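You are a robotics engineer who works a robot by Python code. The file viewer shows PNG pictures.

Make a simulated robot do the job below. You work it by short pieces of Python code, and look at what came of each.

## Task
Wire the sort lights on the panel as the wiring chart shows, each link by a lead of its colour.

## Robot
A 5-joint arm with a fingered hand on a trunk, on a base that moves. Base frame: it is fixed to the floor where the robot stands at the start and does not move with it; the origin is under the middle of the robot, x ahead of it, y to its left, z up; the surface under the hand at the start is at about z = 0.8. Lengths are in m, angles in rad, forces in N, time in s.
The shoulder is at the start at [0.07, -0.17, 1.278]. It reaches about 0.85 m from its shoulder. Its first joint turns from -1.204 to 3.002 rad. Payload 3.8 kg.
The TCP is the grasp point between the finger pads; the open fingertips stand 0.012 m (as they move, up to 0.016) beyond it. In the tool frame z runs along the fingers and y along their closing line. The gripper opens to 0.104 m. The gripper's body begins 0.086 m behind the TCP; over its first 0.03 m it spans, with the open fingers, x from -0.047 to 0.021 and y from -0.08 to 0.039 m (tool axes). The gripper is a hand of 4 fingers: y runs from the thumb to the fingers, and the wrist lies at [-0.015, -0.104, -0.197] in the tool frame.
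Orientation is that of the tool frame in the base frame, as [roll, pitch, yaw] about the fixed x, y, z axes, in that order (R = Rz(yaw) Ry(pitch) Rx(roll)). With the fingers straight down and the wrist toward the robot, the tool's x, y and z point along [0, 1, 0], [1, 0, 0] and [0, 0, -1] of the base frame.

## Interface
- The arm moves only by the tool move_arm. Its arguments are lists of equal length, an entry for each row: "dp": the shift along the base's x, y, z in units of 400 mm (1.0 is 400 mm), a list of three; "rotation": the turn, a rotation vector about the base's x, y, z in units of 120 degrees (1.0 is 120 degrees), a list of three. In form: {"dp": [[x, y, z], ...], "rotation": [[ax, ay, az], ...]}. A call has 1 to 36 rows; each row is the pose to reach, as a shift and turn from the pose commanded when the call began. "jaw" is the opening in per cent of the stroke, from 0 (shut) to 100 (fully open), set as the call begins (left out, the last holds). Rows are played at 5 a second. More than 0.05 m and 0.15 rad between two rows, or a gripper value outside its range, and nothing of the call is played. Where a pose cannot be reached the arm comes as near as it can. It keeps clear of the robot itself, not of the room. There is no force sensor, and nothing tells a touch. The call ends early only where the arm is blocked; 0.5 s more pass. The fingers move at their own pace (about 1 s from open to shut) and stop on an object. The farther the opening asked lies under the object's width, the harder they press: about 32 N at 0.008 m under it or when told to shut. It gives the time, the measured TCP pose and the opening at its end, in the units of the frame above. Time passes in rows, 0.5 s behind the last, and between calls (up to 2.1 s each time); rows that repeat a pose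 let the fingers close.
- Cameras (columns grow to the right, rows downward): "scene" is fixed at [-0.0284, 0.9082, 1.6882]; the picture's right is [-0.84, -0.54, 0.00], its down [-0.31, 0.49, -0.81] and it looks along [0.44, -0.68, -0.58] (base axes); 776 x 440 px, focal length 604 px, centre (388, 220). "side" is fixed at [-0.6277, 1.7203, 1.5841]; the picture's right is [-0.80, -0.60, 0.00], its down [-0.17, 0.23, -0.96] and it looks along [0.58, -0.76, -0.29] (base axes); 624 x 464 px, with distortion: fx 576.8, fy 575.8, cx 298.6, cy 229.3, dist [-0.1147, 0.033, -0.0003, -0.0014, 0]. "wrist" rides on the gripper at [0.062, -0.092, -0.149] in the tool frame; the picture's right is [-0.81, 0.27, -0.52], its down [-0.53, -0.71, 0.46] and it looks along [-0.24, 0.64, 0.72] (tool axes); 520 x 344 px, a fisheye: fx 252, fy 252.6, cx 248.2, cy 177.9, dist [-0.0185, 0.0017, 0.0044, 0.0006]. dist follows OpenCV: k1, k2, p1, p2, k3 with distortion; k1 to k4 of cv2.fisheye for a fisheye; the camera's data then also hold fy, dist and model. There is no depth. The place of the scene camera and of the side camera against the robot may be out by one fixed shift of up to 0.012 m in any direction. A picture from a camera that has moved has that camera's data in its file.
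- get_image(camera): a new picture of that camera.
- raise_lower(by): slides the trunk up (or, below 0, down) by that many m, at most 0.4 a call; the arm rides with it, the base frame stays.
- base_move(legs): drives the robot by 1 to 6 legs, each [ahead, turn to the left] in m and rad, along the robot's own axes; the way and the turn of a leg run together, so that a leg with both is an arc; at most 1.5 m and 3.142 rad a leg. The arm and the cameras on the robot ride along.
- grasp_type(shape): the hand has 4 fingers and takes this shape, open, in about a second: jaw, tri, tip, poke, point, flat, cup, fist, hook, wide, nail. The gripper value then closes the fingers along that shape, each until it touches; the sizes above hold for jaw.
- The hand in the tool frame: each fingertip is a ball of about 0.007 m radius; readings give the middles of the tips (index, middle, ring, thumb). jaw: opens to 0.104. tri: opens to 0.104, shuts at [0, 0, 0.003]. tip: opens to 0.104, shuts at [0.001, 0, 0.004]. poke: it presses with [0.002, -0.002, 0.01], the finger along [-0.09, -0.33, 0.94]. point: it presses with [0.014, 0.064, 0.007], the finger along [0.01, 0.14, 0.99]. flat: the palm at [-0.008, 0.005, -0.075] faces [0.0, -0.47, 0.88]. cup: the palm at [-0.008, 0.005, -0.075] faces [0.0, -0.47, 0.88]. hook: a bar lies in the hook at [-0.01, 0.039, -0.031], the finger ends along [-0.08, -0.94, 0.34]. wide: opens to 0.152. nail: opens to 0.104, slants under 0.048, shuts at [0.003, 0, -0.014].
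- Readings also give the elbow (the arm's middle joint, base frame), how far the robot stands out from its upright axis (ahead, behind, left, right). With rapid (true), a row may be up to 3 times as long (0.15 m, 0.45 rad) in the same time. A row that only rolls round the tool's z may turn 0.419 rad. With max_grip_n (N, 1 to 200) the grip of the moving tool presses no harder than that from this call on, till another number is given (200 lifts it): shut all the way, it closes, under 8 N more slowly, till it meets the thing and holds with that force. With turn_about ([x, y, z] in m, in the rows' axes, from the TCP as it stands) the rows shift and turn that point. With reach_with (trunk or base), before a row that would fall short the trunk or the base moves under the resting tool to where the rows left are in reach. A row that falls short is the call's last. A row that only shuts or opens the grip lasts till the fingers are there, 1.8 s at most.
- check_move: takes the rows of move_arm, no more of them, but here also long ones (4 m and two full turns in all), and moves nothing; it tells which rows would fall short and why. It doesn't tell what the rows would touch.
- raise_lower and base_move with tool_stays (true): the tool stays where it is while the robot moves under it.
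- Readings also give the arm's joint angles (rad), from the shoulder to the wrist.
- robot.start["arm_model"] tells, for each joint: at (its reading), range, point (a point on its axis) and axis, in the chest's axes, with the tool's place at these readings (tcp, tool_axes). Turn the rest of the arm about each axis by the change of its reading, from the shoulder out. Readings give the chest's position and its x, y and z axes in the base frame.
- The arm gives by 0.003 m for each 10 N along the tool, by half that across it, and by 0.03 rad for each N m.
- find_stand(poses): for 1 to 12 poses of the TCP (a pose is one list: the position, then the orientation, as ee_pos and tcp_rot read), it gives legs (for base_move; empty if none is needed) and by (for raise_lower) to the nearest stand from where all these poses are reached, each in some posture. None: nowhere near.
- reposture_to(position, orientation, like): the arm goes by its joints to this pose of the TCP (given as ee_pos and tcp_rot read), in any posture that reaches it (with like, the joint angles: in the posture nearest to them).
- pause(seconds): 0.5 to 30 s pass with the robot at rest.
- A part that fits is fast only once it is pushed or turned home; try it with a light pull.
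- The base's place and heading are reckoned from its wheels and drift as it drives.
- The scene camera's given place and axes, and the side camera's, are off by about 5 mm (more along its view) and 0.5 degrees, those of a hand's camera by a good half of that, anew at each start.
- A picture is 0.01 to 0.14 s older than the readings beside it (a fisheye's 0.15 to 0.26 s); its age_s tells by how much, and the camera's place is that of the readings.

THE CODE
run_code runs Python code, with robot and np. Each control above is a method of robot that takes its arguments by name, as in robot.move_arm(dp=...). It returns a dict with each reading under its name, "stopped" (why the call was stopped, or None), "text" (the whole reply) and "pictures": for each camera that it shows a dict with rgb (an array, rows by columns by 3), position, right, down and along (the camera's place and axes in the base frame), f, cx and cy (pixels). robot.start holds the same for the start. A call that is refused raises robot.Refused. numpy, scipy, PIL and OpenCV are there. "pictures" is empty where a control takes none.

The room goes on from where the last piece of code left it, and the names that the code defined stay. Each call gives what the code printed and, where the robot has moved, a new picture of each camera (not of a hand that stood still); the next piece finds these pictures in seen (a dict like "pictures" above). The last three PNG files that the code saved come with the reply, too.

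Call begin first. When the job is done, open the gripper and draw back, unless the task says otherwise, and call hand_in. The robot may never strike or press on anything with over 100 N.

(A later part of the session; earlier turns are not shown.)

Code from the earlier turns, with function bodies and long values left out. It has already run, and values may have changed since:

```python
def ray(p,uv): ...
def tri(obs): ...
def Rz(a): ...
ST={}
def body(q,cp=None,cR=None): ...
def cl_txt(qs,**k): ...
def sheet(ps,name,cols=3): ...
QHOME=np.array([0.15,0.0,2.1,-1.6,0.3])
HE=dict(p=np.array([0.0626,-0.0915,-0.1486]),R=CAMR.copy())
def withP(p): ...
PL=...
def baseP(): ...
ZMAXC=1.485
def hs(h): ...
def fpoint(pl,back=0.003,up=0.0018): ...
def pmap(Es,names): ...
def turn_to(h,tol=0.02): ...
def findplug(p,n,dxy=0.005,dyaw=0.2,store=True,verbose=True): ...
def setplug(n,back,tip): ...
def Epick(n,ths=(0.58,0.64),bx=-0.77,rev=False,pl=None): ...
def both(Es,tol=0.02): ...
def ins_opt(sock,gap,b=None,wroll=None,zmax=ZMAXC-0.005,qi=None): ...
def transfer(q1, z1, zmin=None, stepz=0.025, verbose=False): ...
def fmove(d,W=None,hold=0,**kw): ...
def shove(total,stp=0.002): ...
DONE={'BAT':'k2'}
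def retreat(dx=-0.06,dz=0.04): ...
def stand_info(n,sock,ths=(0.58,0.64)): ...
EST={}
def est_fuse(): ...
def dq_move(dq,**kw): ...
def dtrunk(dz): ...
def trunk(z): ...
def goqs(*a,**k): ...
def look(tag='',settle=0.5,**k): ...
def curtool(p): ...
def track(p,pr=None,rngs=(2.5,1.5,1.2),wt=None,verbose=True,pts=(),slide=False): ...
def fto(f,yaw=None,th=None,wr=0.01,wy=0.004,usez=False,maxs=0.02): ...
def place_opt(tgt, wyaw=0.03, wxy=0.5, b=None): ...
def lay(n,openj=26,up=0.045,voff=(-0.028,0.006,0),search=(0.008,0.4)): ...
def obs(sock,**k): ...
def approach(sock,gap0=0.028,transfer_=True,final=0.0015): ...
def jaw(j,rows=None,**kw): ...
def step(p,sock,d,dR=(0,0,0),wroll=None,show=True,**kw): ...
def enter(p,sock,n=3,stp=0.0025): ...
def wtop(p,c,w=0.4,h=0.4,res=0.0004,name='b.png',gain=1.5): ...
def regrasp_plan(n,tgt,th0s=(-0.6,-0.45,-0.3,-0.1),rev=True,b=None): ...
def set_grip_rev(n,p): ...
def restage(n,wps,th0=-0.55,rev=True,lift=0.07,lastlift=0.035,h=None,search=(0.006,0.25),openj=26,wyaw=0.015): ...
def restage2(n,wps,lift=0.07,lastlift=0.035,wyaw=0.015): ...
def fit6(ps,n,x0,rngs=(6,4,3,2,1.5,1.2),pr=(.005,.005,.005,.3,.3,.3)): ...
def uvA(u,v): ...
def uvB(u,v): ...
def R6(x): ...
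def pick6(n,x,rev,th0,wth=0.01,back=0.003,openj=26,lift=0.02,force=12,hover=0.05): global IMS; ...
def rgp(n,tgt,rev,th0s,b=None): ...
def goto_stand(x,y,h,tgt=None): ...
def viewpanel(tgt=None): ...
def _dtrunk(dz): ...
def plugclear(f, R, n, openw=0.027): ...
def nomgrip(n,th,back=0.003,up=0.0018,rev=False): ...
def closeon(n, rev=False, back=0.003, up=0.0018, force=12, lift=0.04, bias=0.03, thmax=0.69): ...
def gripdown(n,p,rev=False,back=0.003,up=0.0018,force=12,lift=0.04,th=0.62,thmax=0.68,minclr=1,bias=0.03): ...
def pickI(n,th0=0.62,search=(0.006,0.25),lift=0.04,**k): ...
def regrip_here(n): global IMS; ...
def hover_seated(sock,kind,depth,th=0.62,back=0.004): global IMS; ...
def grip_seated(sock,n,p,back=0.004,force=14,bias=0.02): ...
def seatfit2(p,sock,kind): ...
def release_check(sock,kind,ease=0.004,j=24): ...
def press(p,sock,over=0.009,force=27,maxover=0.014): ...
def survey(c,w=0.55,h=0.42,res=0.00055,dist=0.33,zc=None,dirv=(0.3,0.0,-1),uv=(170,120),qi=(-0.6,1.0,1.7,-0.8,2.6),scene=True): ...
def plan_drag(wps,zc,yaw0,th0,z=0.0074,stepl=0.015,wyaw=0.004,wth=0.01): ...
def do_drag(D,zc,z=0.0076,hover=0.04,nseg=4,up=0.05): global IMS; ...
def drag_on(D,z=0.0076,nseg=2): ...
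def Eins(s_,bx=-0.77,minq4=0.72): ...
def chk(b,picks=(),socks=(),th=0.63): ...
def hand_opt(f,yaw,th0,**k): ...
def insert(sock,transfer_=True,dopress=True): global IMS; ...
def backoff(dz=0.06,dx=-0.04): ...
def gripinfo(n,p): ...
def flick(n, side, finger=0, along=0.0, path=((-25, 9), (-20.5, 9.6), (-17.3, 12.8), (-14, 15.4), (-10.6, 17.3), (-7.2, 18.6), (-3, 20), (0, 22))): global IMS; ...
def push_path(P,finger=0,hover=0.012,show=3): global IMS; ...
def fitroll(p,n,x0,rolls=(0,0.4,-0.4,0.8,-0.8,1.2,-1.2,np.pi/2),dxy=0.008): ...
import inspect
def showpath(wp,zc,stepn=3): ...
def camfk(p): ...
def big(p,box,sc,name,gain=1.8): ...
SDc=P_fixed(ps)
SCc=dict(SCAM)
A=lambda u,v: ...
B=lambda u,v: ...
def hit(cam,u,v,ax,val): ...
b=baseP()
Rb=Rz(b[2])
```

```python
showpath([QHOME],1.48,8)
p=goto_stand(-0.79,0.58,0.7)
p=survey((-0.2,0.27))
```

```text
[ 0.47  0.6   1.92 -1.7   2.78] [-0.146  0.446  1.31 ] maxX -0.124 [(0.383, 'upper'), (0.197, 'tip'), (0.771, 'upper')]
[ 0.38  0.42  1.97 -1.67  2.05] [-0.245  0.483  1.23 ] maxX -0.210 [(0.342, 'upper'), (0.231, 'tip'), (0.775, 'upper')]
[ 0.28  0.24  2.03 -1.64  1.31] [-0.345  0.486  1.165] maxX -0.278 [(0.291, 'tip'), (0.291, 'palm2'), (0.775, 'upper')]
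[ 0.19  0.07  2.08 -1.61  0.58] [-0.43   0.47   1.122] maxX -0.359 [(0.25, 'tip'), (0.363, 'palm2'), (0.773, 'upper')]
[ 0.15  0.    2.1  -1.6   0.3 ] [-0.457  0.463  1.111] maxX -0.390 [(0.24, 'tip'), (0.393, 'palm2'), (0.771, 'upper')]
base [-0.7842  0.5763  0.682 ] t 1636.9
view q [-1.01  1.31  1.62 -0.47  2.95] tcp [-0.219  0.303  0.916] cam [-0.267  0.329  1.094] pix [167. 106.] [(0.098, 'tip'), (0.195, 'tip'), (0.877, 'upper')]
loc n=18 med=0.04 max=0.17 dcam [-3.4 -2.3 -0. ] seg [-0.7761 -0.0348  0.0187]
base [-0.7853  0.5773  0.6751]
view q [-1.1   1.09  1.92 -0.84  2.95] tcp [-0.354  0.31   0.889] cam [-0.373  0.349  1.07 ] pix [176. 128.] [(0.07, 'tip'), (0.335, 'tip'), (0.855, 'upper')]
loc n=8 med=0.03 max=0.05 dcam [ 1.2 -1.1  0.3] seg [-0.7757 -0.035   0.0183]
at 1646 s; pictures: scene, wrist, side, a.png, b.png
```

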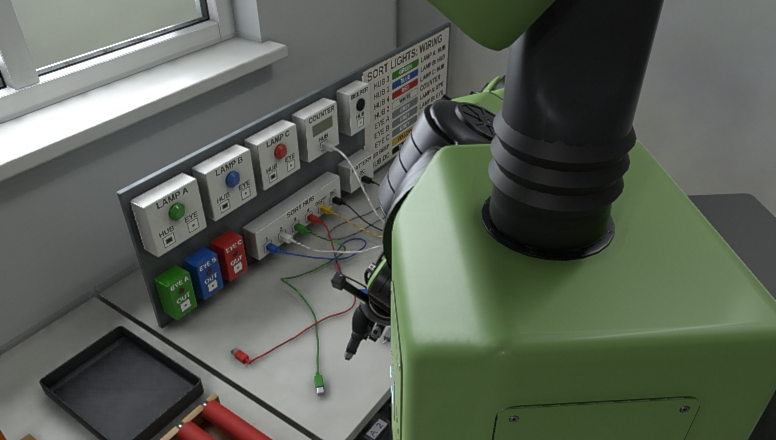

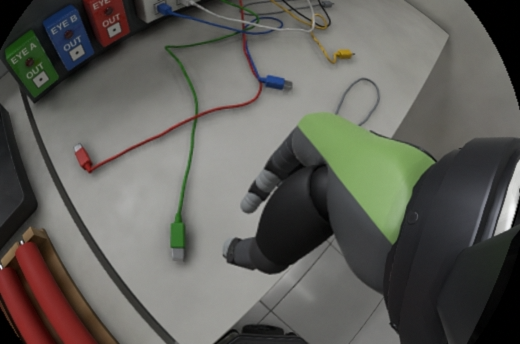

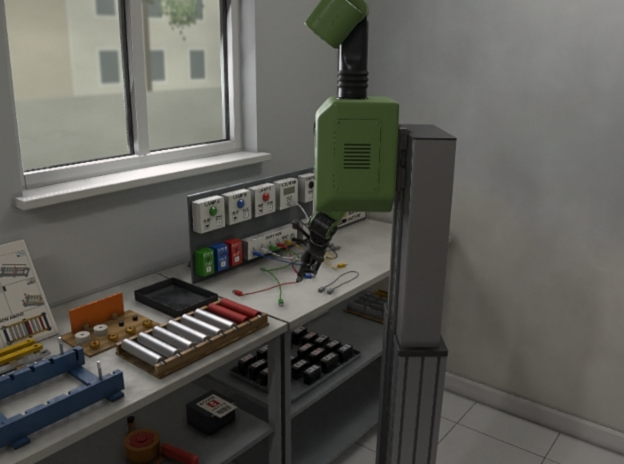

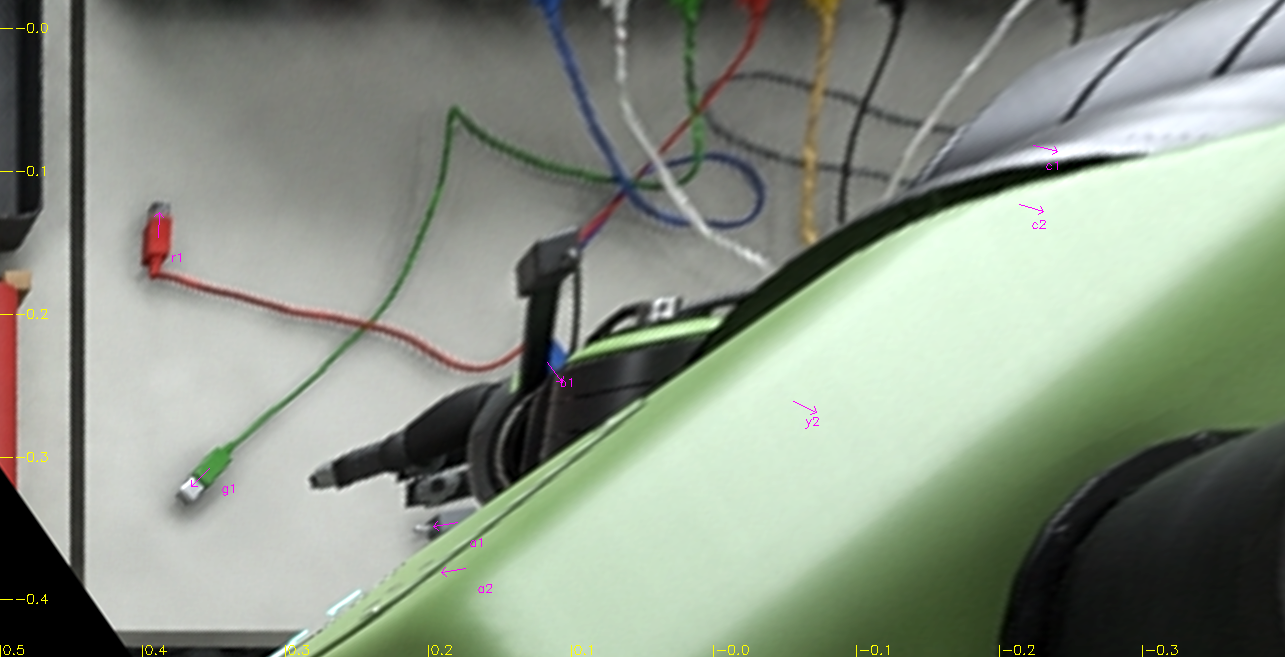

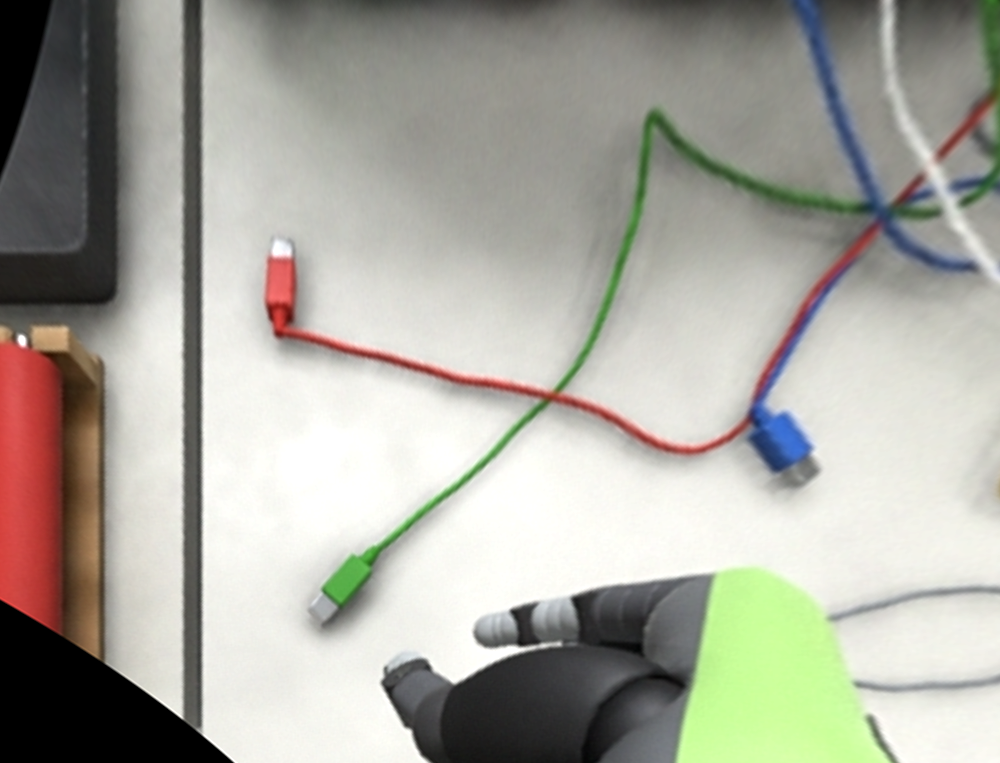

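```python
setplug('r1',(280,315),(283,238)); setplug('g1',(364,560),(315,618))
ims=[findplug(p,'r1',0.006,0.2),findplug(p,'g1',0.006,0.2)]
sheet(ims,'a.png',2)
b=baseP(); chk(b,['r1','g1'],['LC_H'])
for h_ in (0.4,0.45,0.5): chk((b[0],b[1],h_),[],['LC_H'])
```

```text
r1 [-0.148  0.39  -0.039]
g1 [-0.31   0.354  2.44 ]
r1 [-0.1498  0.3904 -0.0689] moved [-1.5 -0.  -1.7] score 10.8 q 0.72
g1 [-0.31    0.3542  2.3954] moved [-0.5 -0.2 -2.6] score 10.2 q 0.59
stand [-0.79  0.58  0.67]
   r1 q [-0.12  0.82  1.84 -1.83  2.54] zc 1.207 err [-0.  -0.   0.3] dyaw 0.00 th 0.56 roll 0.00 [(14, 'table')] [(0.03, 'flange'), (0.159, 'cam'), (0.975, 'upper')]
   g1 q [-1.03  1.4   1.24  0.94  1.61] zc 1.250 err [-0.  0.  0.] dyaw -0.00 th 0.63 roll 0.00 [(10, 'table')] [(0.032, 'palm2'), (0.217, 'palm2'), (0.87, 'fore')]
   LC_H q [ 0.07  0.95  0.62 -0.7   2.4 ] zc 1.485 err [ 1.7 -0.  -2.1] dyaw -0.02 th 0.66 roll -0.08
   LC_H q [ 0.45  0.97  0.3  -0.66  2.04] zc 1.452 err [-0.2  1.2 -0. ] dyaw -0.02 th 0.57 roll -0.06
stand [-0.79  0.58  0.4 ]
   LC_H q [ 0.38  0.83  0.91 -0.96  1.99] zc 1.420 err [ 0.  0. -0.] dyaw -0.00 th 0.63 roll -0.00
   LC_H q [ 0.67  0.85  0.83 -1.14  1.73] zc 1.329 err [-0. -0.  0.] dyaw 0.00 th 0.55 roll 0.00
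stand [-0.79  0.58  0.45]
   LC_H q [ 0.34  0.85  0.8  -0.86  2.06] zc 1.450 err [ 0.  0. -0.] dyaw -0.00 th 0.63 roll -0.00
   LC_H q [ 0.61  0.86  0.68 -0.98  1.8 ] zc 1.385 err [-0. -0.  0.] dyaw 0.00 th 0.55 roll 0.00
stand [-0.79  0.58  0.5 ]
   LC_H q [ 0.32  0.86  0.69 -0.77  2.11] zc 1.474 err [ 0.  0. -0.] dyaw -0.00 th 0.63 roll -0.00
   LC_H q [ 0.59  0.88  0.54 -0.86  1.85] zc 1.416 err [0. 0. 0.] dyaw -0.00 th 0.55 roll -0.00
at 1646 s; pictures: a.png
```

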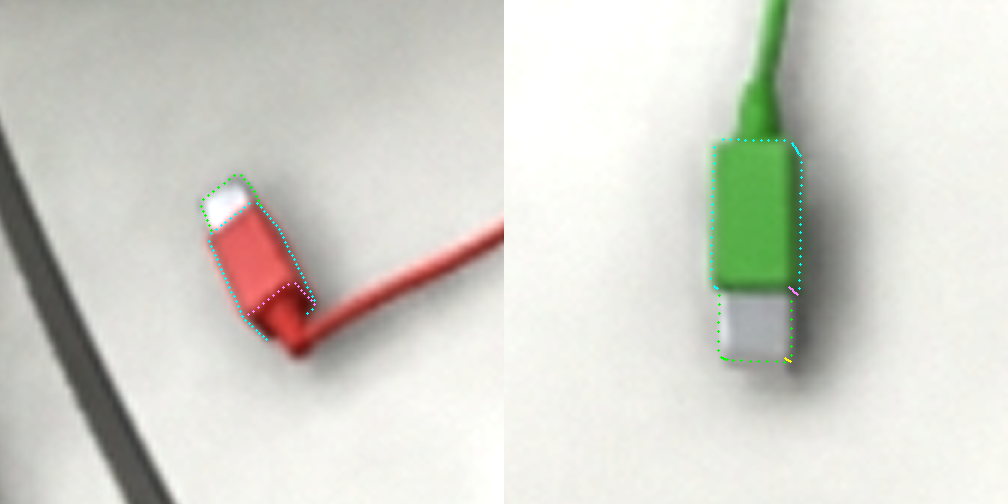

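```python
pw=withP(p)
print('roller top',tri([(pw,(26,250)),(SDc,B(893,680))]))
for mt in (0.03,0.02,0.012):
    h=hand_opt(fpoint(PL['r1']),PL['r1'][2]+0.03,0.64,wth=0.03,zmax=ZMAXC-0.04,mt=mt); print(mt,hs(h),plugclear(h['f'],h['R'],'r1'),cl_txt([h['q']],zc=h['zc'],skip=('tip','ring','thumb')))
    P,rad,nm=body(h['q'],np.array([b[0],b[1],h['zc']]),Rz(b[2])); print([(n_,P[i].round(3),rad[i]) for i,n_ in enumerate(nm) if n_ in('fore','flange','palm')])
```

```text
roller top (array([-0.2108,  0.511 ,  0.84  ]), [array([-1.8, -1.1]), array([0.6, 0.6])])
0.03 q [-0.13  0.83  1.85 -1.83  2.55] zc 1.206 err [-0.  -0.   0.6] dyaw 0.00 th 0.57 roll 0.00 [(14, 'table')] [(0.029, 'flange'), (0.161, 'cam'), (0.974, 'upper')]
[('fore', array([-0.403,  0.362,  0.973]), np.float64(0.058)), ('fore', array([-0.338,  0.429,  0.972]), np.float64(0.058)), ('fore', array([-0.27 ,  0.499,  0.971]), np.float64(0.058)), ('flange', array([-0.248,  0.465,  0.934]), np.float64(0.045)), ('palm', array([-0.226,  0.428,  0.904]), np.float64(0.04))]
0.02 q [-0.15  0.88  1.93 -1.86  2.61] zc 1.178 err [-0. -0.  0.] dyaw 0.00 th 0.64 roll 0.00 [(10, 'table')] [(0.021, 'flange'), (0.172, 'cam'), (0.962, 'upper')]
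[('fore', array([-0.404,  0.354,  0.96 ]), np.float64(0.058)), ('fore', array([-0.343,  0.426,  0.961]), np.float64(0.058)), ('fore', array([-0.281,  0.5  ,  0.962]), np.float64(0.058)), ('flange', array([-0.256,  0.466,  0.926]), np.float64(0.045)), ('palm', array([-0.232,  0.429,  0.898]), np.float64(0.04))]
0.012 q [-0.15  0.88  1.93 -1.86  2.61] zc 1.178 err [-0. -0.  0.] dyaw 0.00 th 0.64 roll 0.00 [(10, 'table')] [(0.021, 'flange'), (0.172, 'cam'), (0.962, 'upper')]
[('fore', array([-0.404,  0.354,  0.96 ]), np.float64(0.058)), ('fore', array([-0.343,  0.426,  0.961]), np.float64(0.058)), ('fore', array([-0.281,  0.5  ,  0.962]), np.float64(0.058)), ('flange', array([-0.256,  0.466,  0.926]), np.float64(0.045)), ('palm', array([-0.232,  0.429,  0.898]), np.float64(0.04))]
at 1646 s; pictures: none, as the robot has not moved
```

```python
_hand_opt1=hand_opt; MT=0.018
def hand_opt(f,yaw,th0,**k):
    k.setdefault('mt',MT); return _hand_opt1(f,yaw,th0,**k)
p=pickI('r1',th0=0.64)
```

```text
pick r1 q [-0.13  0.86  1.91 -1.88  2.6 ] zc 1.181 err [ 0.  -0.2  0. ] dyaw 0.00 th 0.63 roll 0.01
loc n=13 med=0.04 max=0.10 dcam [ 0.2 -0.1  0.7] seg [-0.7758 -0.0349  0.018 ]
r1 [-0.1498  0.3908 -0.0718] moved [-0.   0.4 -0.2] score 10.2 q 0.54
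replan q [-0.15  0.87  1.92 -1.86  2.6 ] zc 1.181 err [-0. -0.  0.] dyaw 0.00 th 0.63 roll 0.00
clear [(10, 'table')]
  align d [-1. -0.  0.] dR [0. 0. 1.] dz 0.0 left [-0. -2. -0.]
err(along,left,up) [-0.5  0.  19.2] dyaw -0.001 th 0.63 roll 0.002
r1 [-0.1496  0.3906 -0.0568] moved [ 0.2 -0.2  0.9] score 0.0 q 0.45
err(along,left,up) [-0.8  0.3  0.6] dyaw -0.016 th 0.63 roll 0.000
  square: dz 2.5 left [-0. -0. -0.]
r1 [-0.1496  0.3906 -0.0517] moved [-0.   0.   0.3] score 0.0 q 0.45
err(along,left,up) [-0.4  0.2  0.5] dyaw -0.005 th 0.64 roll 0.000
grip 0.0111 [0.0004, 0.0098, 0.0039] [0.0005, -0.0153, 0.0029]
r1 [-0.1486  0.3945  0.0244] moved [1.  3.9 4.4] score 5.1 q 0.50
grip 0.0111
grip: pinch in plug frame [-4.5 -2.7  1.8] yaw in hand 0.053 q 0.56
  inhand d(mm) [-0.8 -0.3 -0. ] rot(deg r,p,y) [-0.2  3.5 -0.1] q 0.56
skew -0.051 pinch [-3.7 -2.4  1.9] th 0.70
at 1663 s; pictures: scene, wrist, side, a.png, g.png
```

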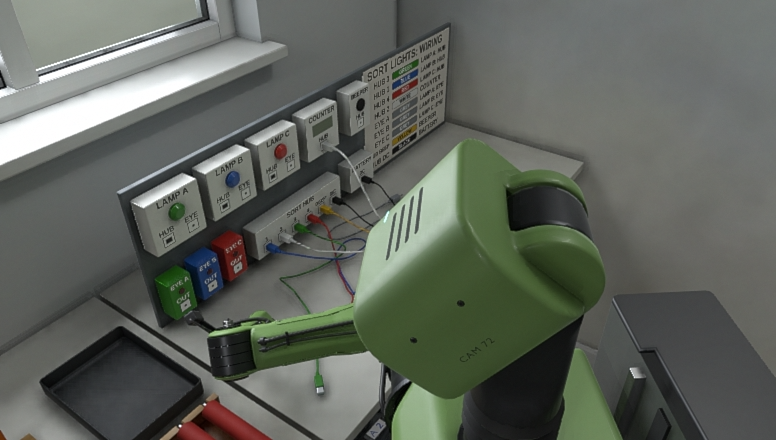

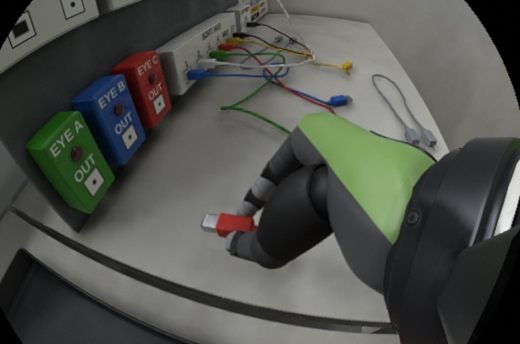

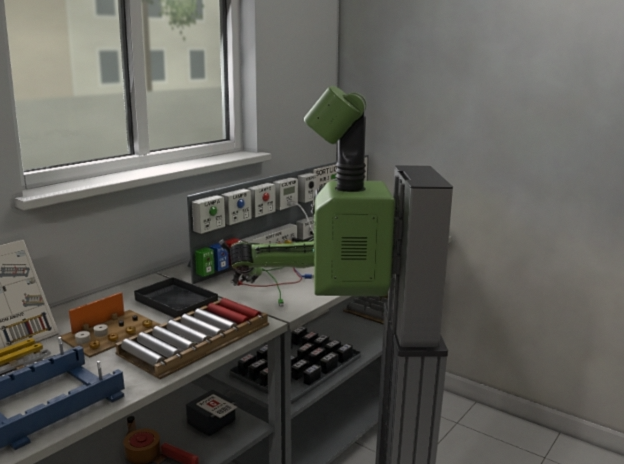

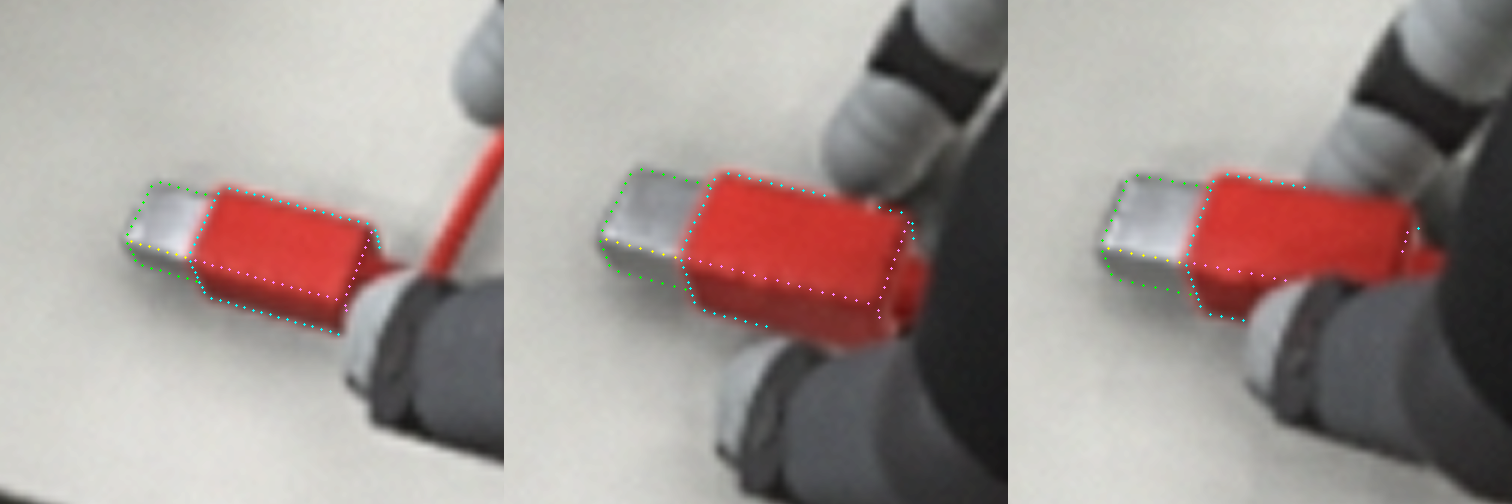

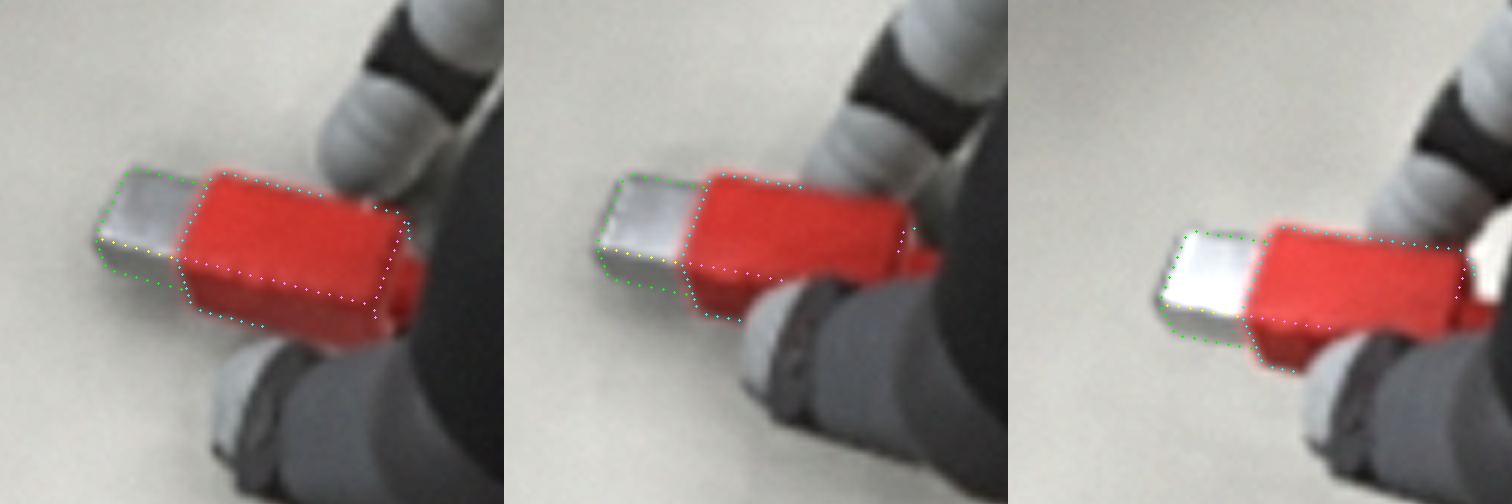

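```python
jaw(0,rows=2,max_grip_n=18); dtrunk(0.11)
turn_to(0.41); EST.clear(); p=look(); print(baseP())
q1,z1=ins_opt('LC_H',0.06); print(q1.round(2),z1)
transfer(q1,z1,verbose=True); IMS=[]; p=obs('LC_H'); sheet(IMS[-1:],'a.png',1)
```

```text
loc n=25 med=0.09 max=0.39 dcam [-0.8 -0.5  0.2] seg [-0.7777 -0.0345  0.0146]
[-0.7858  0.5778  0.4071]
ins LC_H q [ 0.12  0.88  1.11 -0.98  2.28] zc 1.445 err [-0. -0.  0.] [0. 0. 0.] [(0.216, 'ring'), (0.099, 'thumb'), (0.805, 'palm2')]
[ 0.12  0.88  1.11 -0.98  2.28] 1.4453214234492142
    [-0.198  0.208  0.96 ]
    [-0.17   0.184  0.971]
    [-0.143  0.16   0.983]
    [-0.116  0.136  0.995]
    [-0.089  0.113  1.008]
  inhand d(mm) [-0.1 -0.1  0. ] rot(deg r,p,y) [-0.2  0.7 -0.5] q 0.56
tip(x,y,z) [-58.3    2.44   1.83]  roll,pitch,yaw [ 0.2 -2.5 -0.3] n 17
at 1678 s; pictures: scene, wrist, side, a.png
```

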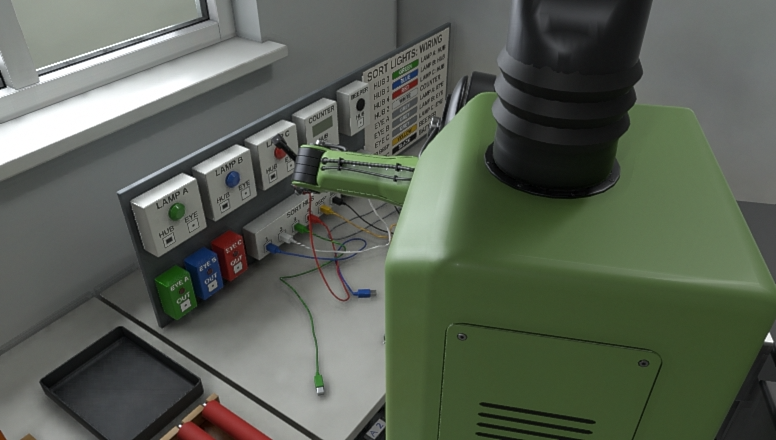

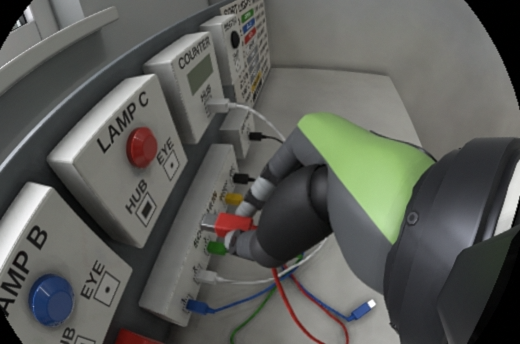

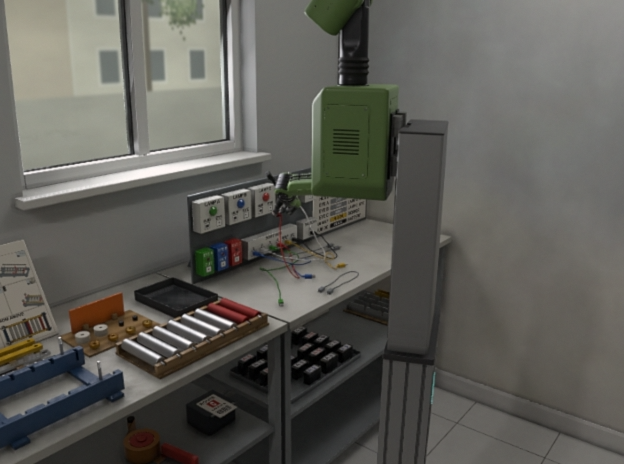

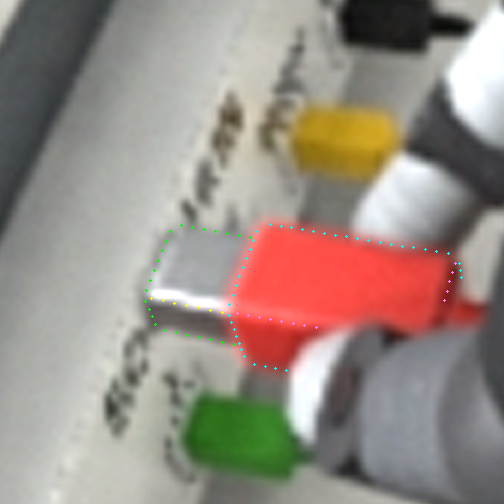

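```python
p=insert('LC_H'); print(DONE)
```

```text
ins LC_H q [ 0.31  0.85  0.96 -0.99  2.1 ] zc 1.429 err [-0. -0.  0.] [0. 0. 0.] [(0.219, 'ring'), (0.066, 'thumb'), (0.804, 'palm2')]
  inhand d(mm) [ 0.1 -0.   0. ] rot(deg r,p,y) [-0.2  0.2 -0.5] q 0.62
tip(x,y,z) [-28.15   1.8    0.49]  roll,pitch,yaw [ 0.2 -0.6  0.2] n 15
  move [16.2 -1.8 -0.5] dz -32.8 left deg [0. 0. 0.]
  inhand d(mm) [-0.2 -0.2 -0. ] rot(deg r,p,y) [-0.1  1.2 -0.4] q 0.59
tip(x,y,z) [-12.51  -0.06   0.41]  roll,pitch,yaw [-0.7  1.1  0. ] n 10
  move [ 8.5  0.1 -0.4] dz 0.0 left deg [0.4 0.1 0.3]
  inhand d(mm) [-0.2 -0.2 -0. ] rot(deg r,p,y) [-0.   0.8 -0.3] q 0.57
tip(x,y,z) [-4.01  0.66  1.23]  roll,pitch,yaw [ 0.6 -0.5  0.3] n 8
  move [ 2.5 -0.7 -1.2] dz 0.0 left deg [0.7 0.1 0.5]
  inhand d(mm) [-0.3 -0.2 -0. ] rot(deg r,p,y) [-0.   0.1 -0.1] q 0.60
tip(x,y,z) [-1.93  0.48 -0.54]  roll,pitch,yaw [ 0.8 -0.4  0.7] n 7
  move [ 0.4 -0.5  0.5] dz 0.0 left deg [0.8 0.1 0.6]
  inhand d(mm) [-0.4 -0.1 -0. ] rot(deg r,p,y) [-0.1  1.  -0.3] q 0.57
tip(x,y,z) [-1.36 -0.88  0.72]  roll,pitch,yaw [0.6 0.4 0.3] n 8
  move [-0.1  0.9 -0.7] dz 0.0 left deg [0.7 0.1 0.4]
  inhand d(mm) [-0.3 -0.1 -0. ] rot(deg r,p,y) [-0.1  0.6 -0.4] q 0.60
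tip(x,y,z) [-1.66 -0.19 -0.34]  roll,pitch,yaw [0.8 0.  0.4] n 8
hand th 0.65 q [ 0.45  0.84  0.87 -0.99  1.99]
cmd 0.8 n 8 lag [ 0.1  0.8 -0.9] | inhand [ 0.  -0.2 -0. ] [-0.2 -0.9 -1.5] q 0.47 | tip(x,y,z) [ 1.05 -0.29 -0.8 ]  roll,pitch,yaw [ 1.  -0.7 -1. ]
cmd 3.3 n 7 lag [-0.6 -0.9 -0.2] | inhand [-0.6 -0.6  0. ] [-0.1 -0.   0.6] q 0.45 | tip(x,y,z) [ 2.17 -0.56 -1.42]  roll,pitch,yaw [1.3 0.1 1.3]
cmd 5.8 n 5 lag [-0.7  0.   0.6] | inhand [-1.6 -0.4  0. ] [-0.1  0.1  0.7] q 0.47 | tip(x,y,z) [ 2.91 -0.38 -0.88]  roll,pitch,yaw [1.6 0.2 1.4]
entered True
cmd 8.8 n 4 lag [-1.  -0.1  0.4] | inhand [-1.7 -0.6  0. ] [-0.1  0.8  1. ] q 0.41 | tip(x,y,z) [ 4.58 -0.47 -0.83]  roll,pitch,yaw [1.6 0.8 2.1]
cmd 11.7 n 3 lag [-1.6 -0.   0.1] | inhand [-1.9 -0.5  0. ] [-0.3  1.3  1. ] q 0.46 | tip(x,y,z) [ 5.62 -0.45 -1.04]  roll,pitch,yaw [1.8 1.5 2.3]
cmd 14.6 n 2 lag [-1.7 -0.7 -0.3] | inhand [-2.6 -0.4 -0. ] [-0.2  1.6  1.9] q 0.40 | tip(x,y,z) [ 5.97 -0.52 -1.4 ]  roll,pitch,yaw [2.1 1.9 3.4]
cmd 17.5 n 4 lag [0.7 0.6 0.6] | inhand [-4.7 -0.1 -0. ] [-0.4  1.5  0.9] q 0.41 | tip(x,y,z) [ 7.47 -0.33 -0.77]  roll,pitch,yaw [2.3 1.8 2.4]
cmd 20.4 n 3 lag [-1.6  0.2  0.5] | inhand [-6.4  0.4 -0. ] [-0.4  1.5  1. ] q 0.34 | tip(x,y,z) [ 7.12  0.46 -0.2 ]  roll,pitch,yaw [2.8 1.8 2.7]
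cmd 22.4 n 4 lag [-0.3 -0.1  0.2] | inhand [-7.9  0.5 -0. ] [-0.4  1.7  1.2] q 0.30 | tip(x,y,z) [ 7.21  0.5  -0.06]  roll,pitch,yaw [3.1 2.1 2.9]
cmd 24.4 n 4 lag [-0.7  0.1  0.1] | inhand [-9.4  0.9 -0.1] [-0.4  1.5  1.1] q 0.34 | tip(x,y,z) [6.94 0.85 0.12]  roll,pitch,yaw [3.2 1.8 3.2]
loc n=9 med=0.05 max=0.23 dcam [-0.1 -0.4  0.4] seg [-0.7776 -0.0346  0.0148]
seat LC_H depth 7.4 of 12.0 (gap 4.6) yz [-0.2  0.1] rpy [-1.2  1.   2.5] q 0.44
th 0.65 q [ 0.32  0.87  1.01 -1.03  2.06]
{'BAT': 'k2', 'HD': 'k1', 'HB': 'y1', 'H4': 'r2', 'H3': 'g2', 'H1': 'b2', 'CNT': 'w1', 'H2': 'w2', 'LC_H': 'r1'}
at 1716 s; pictures: scene, wrist, side, a.png
```

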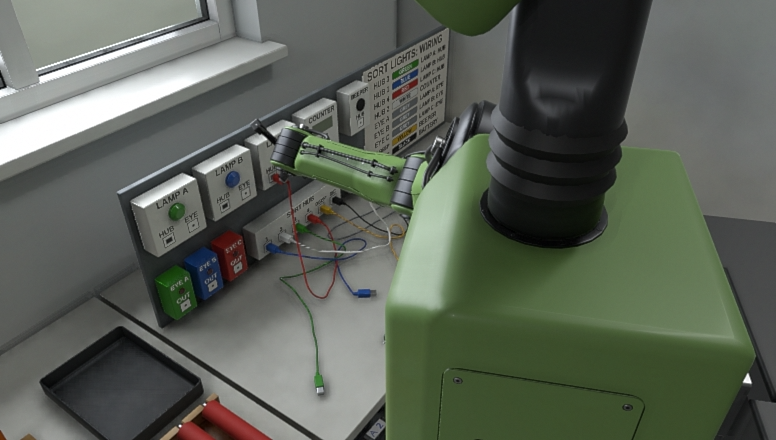

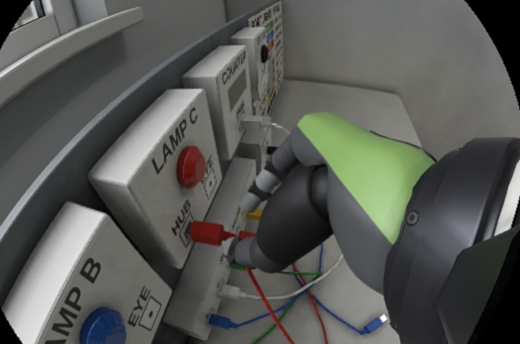

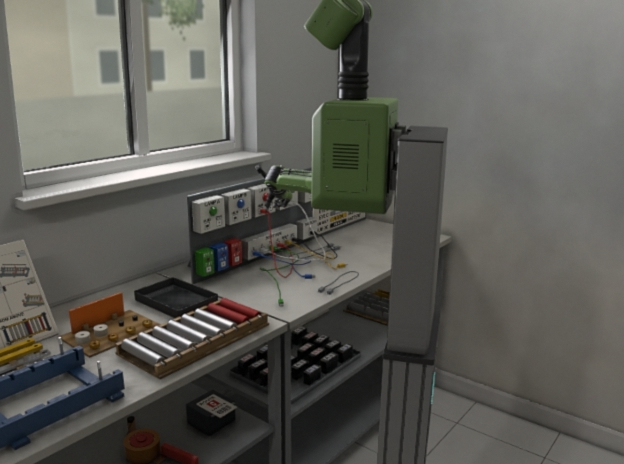

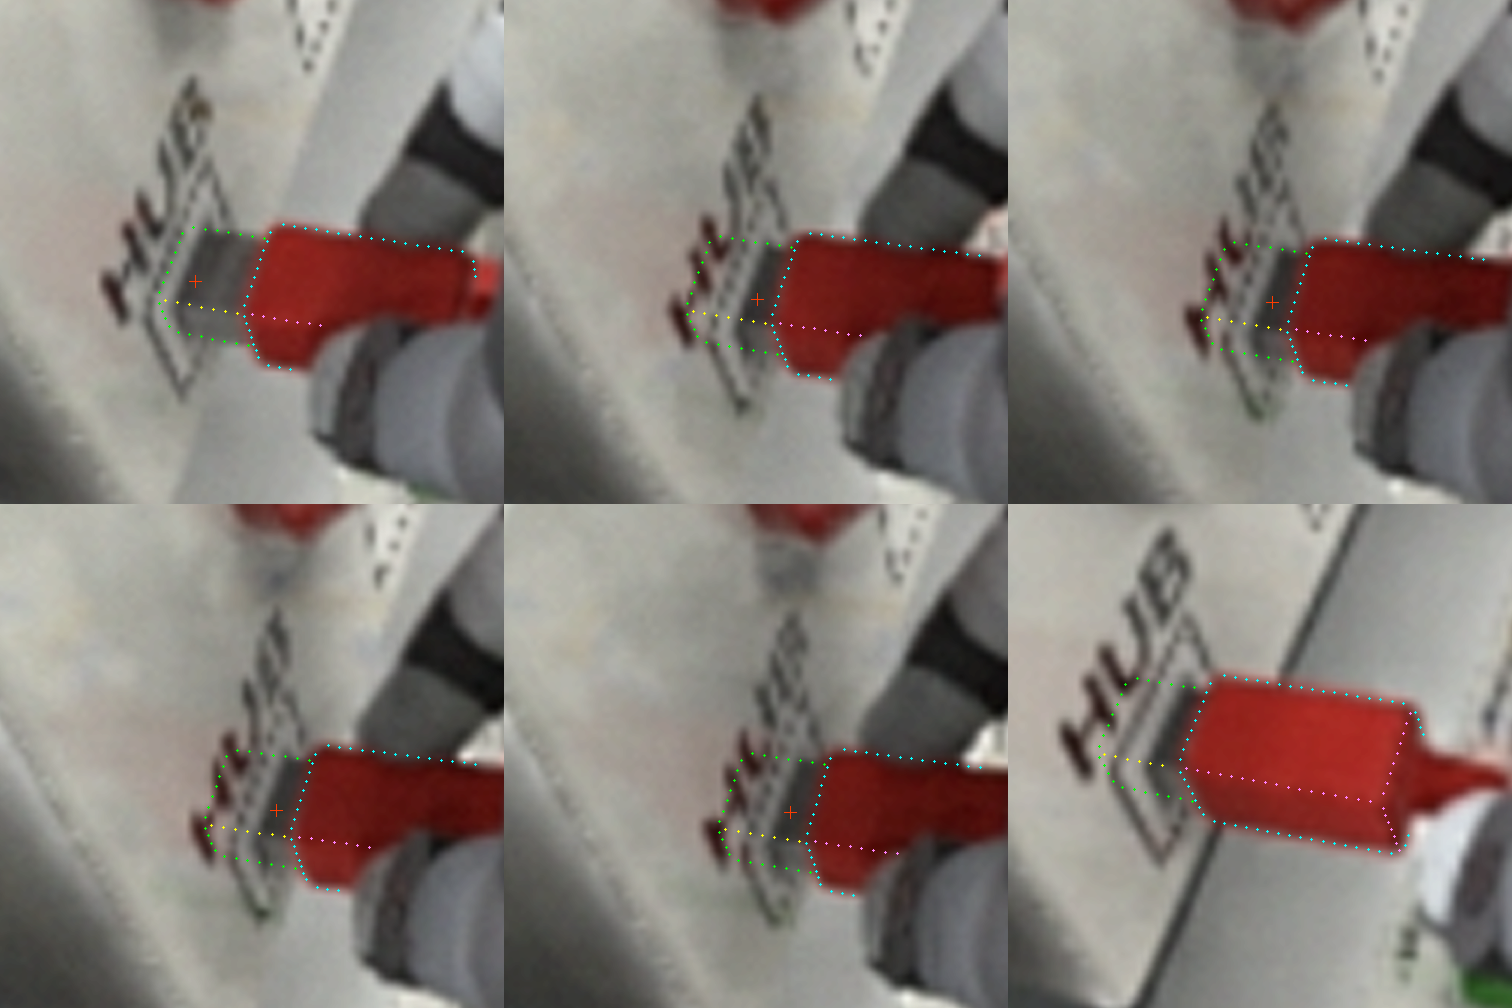

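```python
DONE.pop('LC_H')
IMS=[]; p=grip_seated('LC_H','r1',p,back=0.003,force=14,bias=0.0)
r=jaw(0,rows=3,max_grip_n=34); print(r['grip_width'],r['fingertips'][0],r['fingertips'][3])
for i in range(3): p=step(p,'LC_H',[0.003,0,0])
sheet(IMS[-6:],'a.png',3)
```

```text
align d [25.8  2.6  1.1] dR [28. -0. 28.] dz 0.0 left [6. 3. 4.]
err(along,left,up) [-1.5  0.6 19.7] dyaw 0.004 th 0.65 roll 0.008
err(along,left,up) [ 0.2 -0.1  0.5] dyaw 0.007 th 0.65 roll 0.012
grip 0.0121 [0.0026, 0.011, 0.0041] [0.0008, -0.0135, 0.0018]
  inhand d(mm) [ 0.4  0.1 -0. ] rot(deg r,p,y) [-0.2  0.5 -0.4] q 0.39
tip(x,y,z) [ 7.83 -0.03 -0.36]  roll,pitch,yaw [-1.4  1.4  2.1]
0.0094 [0.0011, 0.0112, 0.004] [0.0012, -0.0116, 0.0013]
cmd 10.8 n 6 lag [-1.8  0.9  0.5] | inhand [-1.5 -0.3 -0. ] [-0.3  1.  -1.2] q 0.42 | tip(x,y,z) [ 7.48 -0.09 -0.32]  roll,pitch,yaw [-1.5  2.5  1. ]
cmd 13.8 n 1 lag [ 0.  0. -0.] | inhand [-2.4  0.  -0. ] [-0.2  0.9 -0.3] q 0.37 | tip(x,y,z) [ 9.51  0.56 -0.26]  roll,pitch,yaw [-1.2  2.4  2.1]
cmd 16.8 n 0 lag [ 0.  0. -0.] | inhand [-3.3  0.  -0. ] [-0.2  0.9  0.4] q 0.38 | tip(x,y,z) [11.62  0.86 -0.24]  roll,pitch,yaw [-0.8  2.4  3. ]
at 1726 s; pictures: scene, wrist, side, a.png
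```

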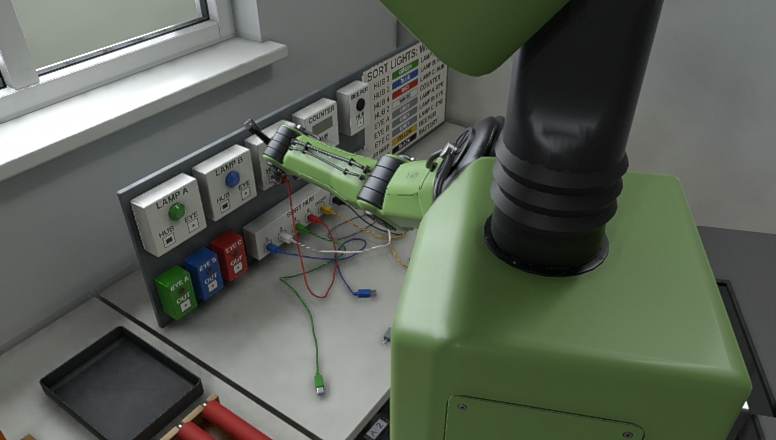

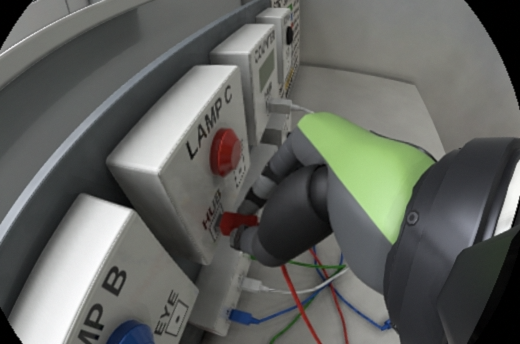

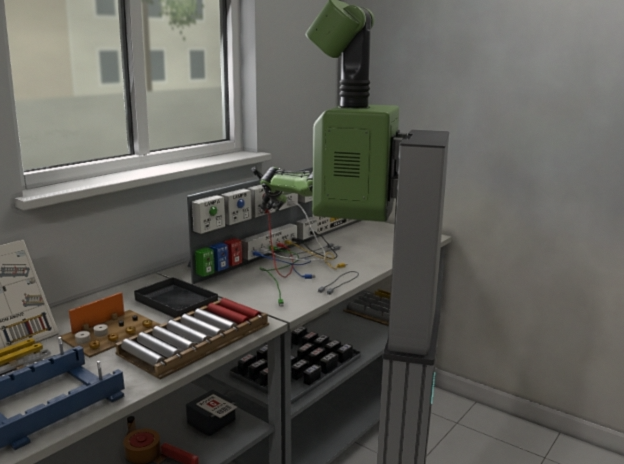

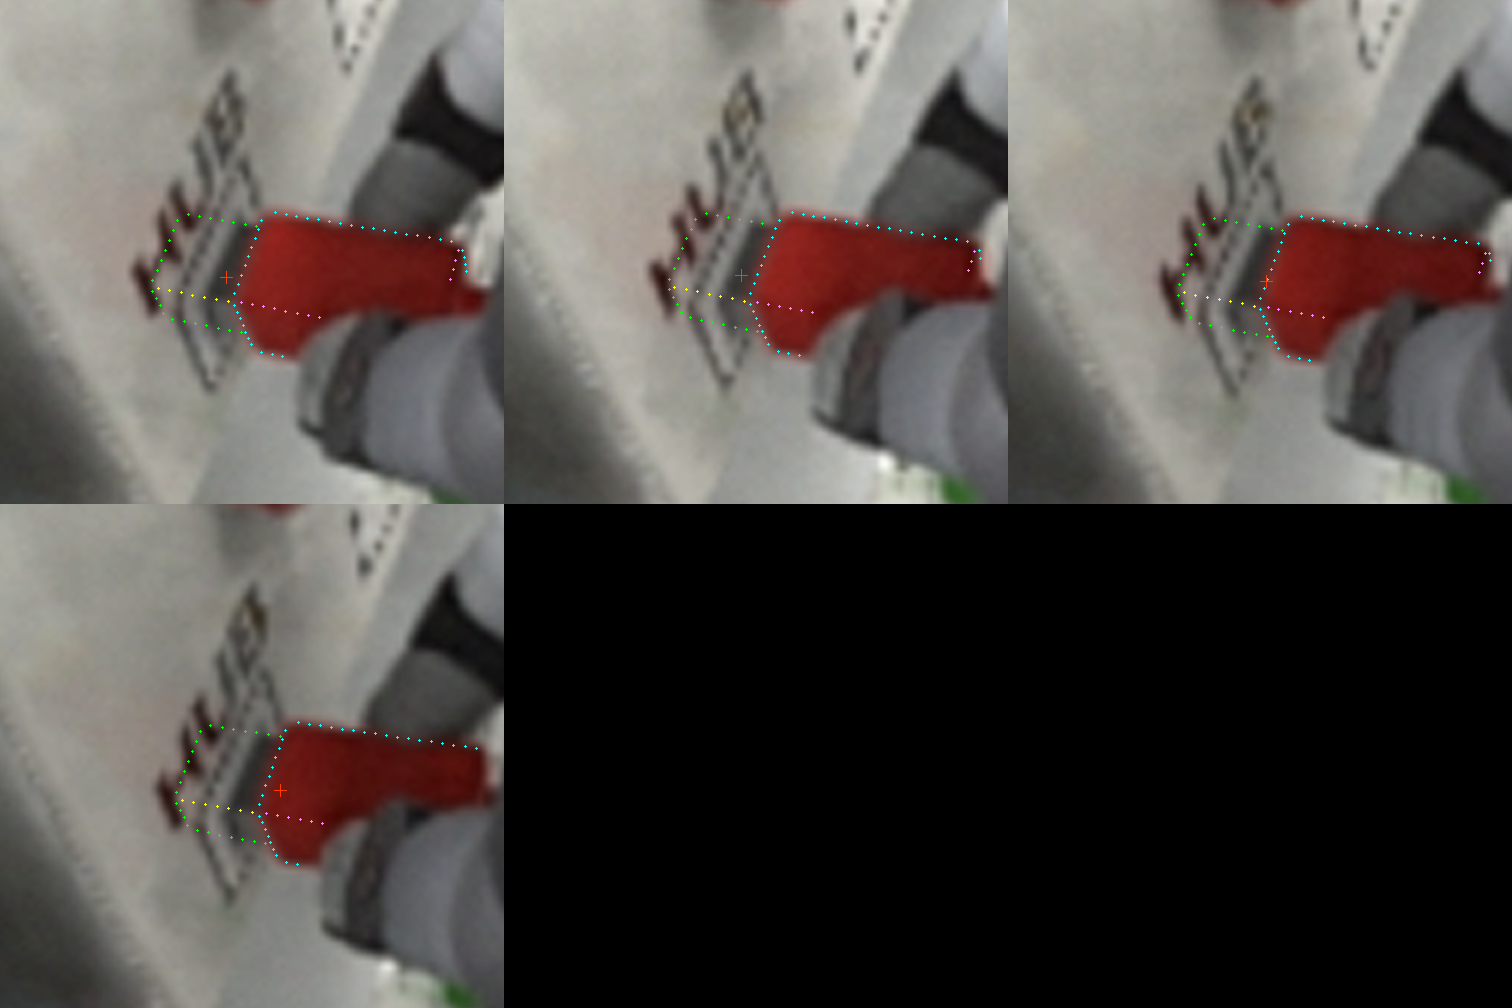

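```python
for i in range(2): p=step(p,'LC_H',[0.0025,0,0])
print(ST['q'].round(2),(p['tp']+p['tR']@HE['p']).round(3))
sheet(IMS[-3:],'a.png',3)
```

```text
cmd 19.3 n 0 lag [ 0.  0. -0.] | inhand [-3.5  0.  -0. ] [-0.2  1.5  0.3] q 0.42 | tip(x,y,z) [13.86  0.79 -0.54]  roll,pitch,yaw [-0.6  3.   3.1]
cmd 21.8 n 0 lag [ 0.  0. -0.] | inhand [-5.2  0.2 -0. ] [-0.   1.2  1.2] q 0.44 | tip(x,y,z) [14.59  1.34 -0.33]  roll,pitch,yaw [-0.1  2.6  4.2]
[ 0.58  0.82  0.68 -0.86  1.87] [-0.057  0.2    1.18 ]
at 1729 s; pictures: scene, wrist, side, a.png
```

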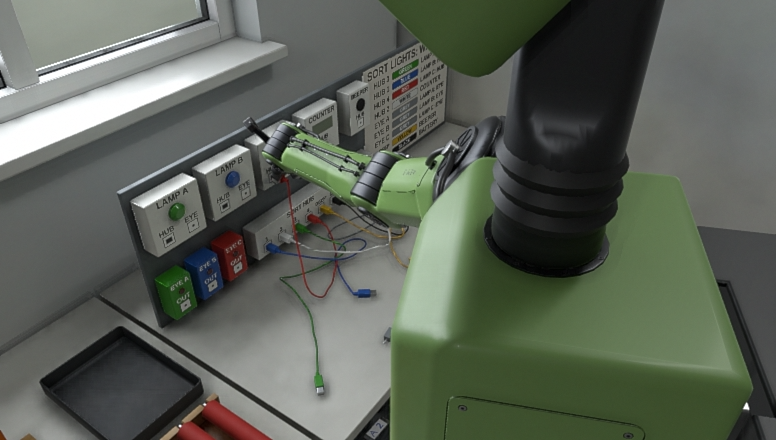

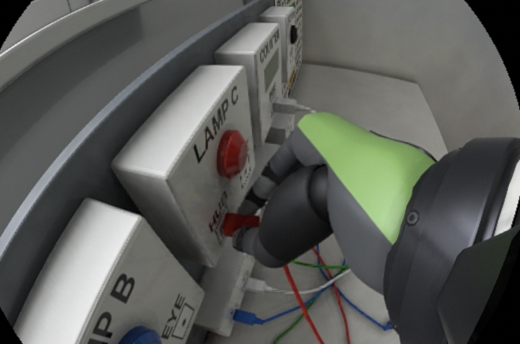

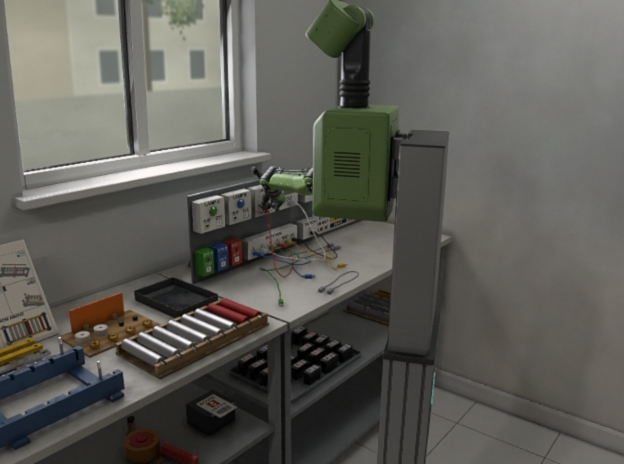

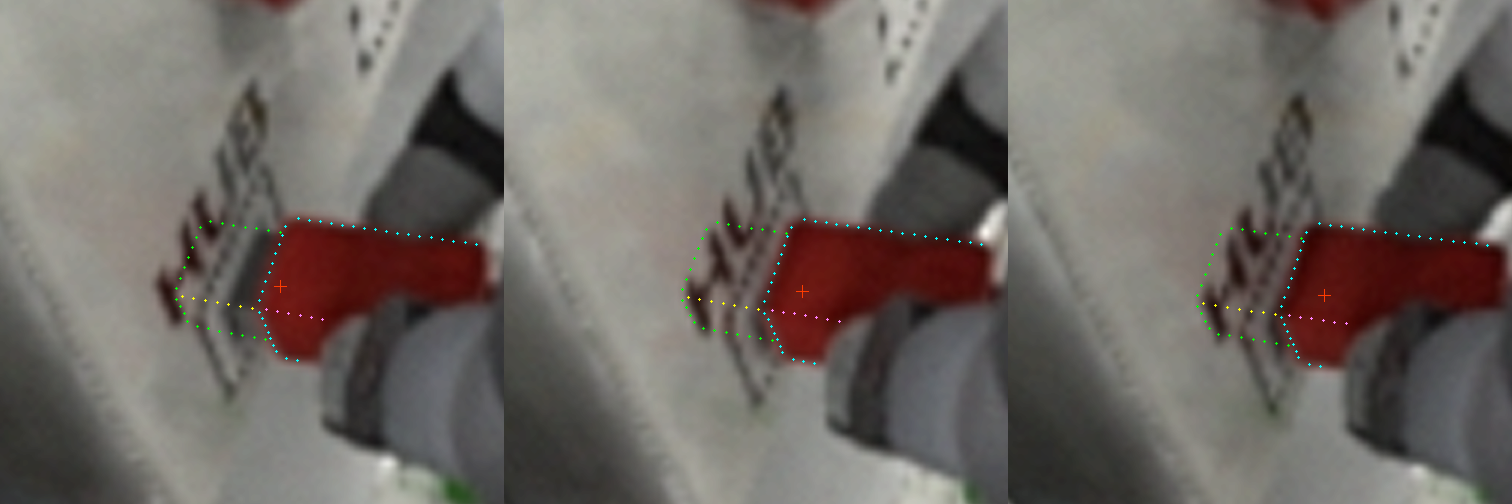

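```python
IMS=[]; p=release_check('LC_H','r',0.005); DONE['LC_H']='r1'; PL.pop('r1',None); sheet(IMS,'a.png',1)
backoff(0.04,-0.06)
for n in ('a1','a2'): pass
pmap([Epick('a1'),Epick('a2'),Eins('EC'),Eins('EB')],['a1','a2','EC','EB'])
```

```text
loc n=10 med=0.05 max=0.22 dcam [0.9 0.4 0. ] seg [-0.7776 -0.0347  0.0149]
seat LC_H depth 10.8 of 12.0 (gap 1.2) yz [-0.2  0.1] rpy [-0.5  1.5  2.5] q 0.44
th 0.65 q [ 0.29  0.88  1.04 -1.03  2.06]
      a1                                | a2                                | EC                                | EB                               
  0.1 ................................. | ......................5.6........ | ................................. | .................................
  0.2 ....................6434665...... | ..................6623224425..... | ...........................654... | .............................654.
  0.3 .................64110000020..... | .................100000000000.... | .........................64321... | ...........................64211.
  0.4 ...........6....3000000000005.... | ................0000000000003.... | ........................5200135.. | .........................6420014.
  0.5 ..........45...2000000000001..... | ..........56...0000000000003..... | ......................63000136... | ........................5200024..
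  0.6 .........235562000000000002...... | .........335661000000000001...... | .....................4000014..... | .......................3000024...
  0.7 ........0133420000000000025...... | ........1134410000000000015...... | ...................620000146..... | .....................51000024....
  0.8 ......21112220000111100125....... | .......1112210000112110036....... | ..................40000014....... | ....................30000134.....
  0.9 ....543200000112334432345........ | .....33210000112334442345........ | .................30000024........ | ..................610000135......
  1.0 ...65432100223445666545.......... | ...65432102223455666545.......... | ...............610000235......... | .................400000236.......
  1.1 ...654320134556......6........... | ...655432344556......6........... | ..............400001356.......... | ...............630000235.........
  1.2 ..6543310366..................... | ...655433566..................... | ............62000135............. | ..............51000135...........
  1.3 .65542003........................ | ..6654334........................ | ...........5000234............... | .............3001345.............
  1.4 654310026........................ | .6654114......................... | ..........30124.................. | ............20135................
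  1.5 43200015......................... | 54420026......................... | .........3145.................... | ...........1146..................
  1.6 1000014.......................... | 3100015.......................... | ........336...................... | ..........146....................
at 1737 s; pictures: scene, wrist, side, a.png
```

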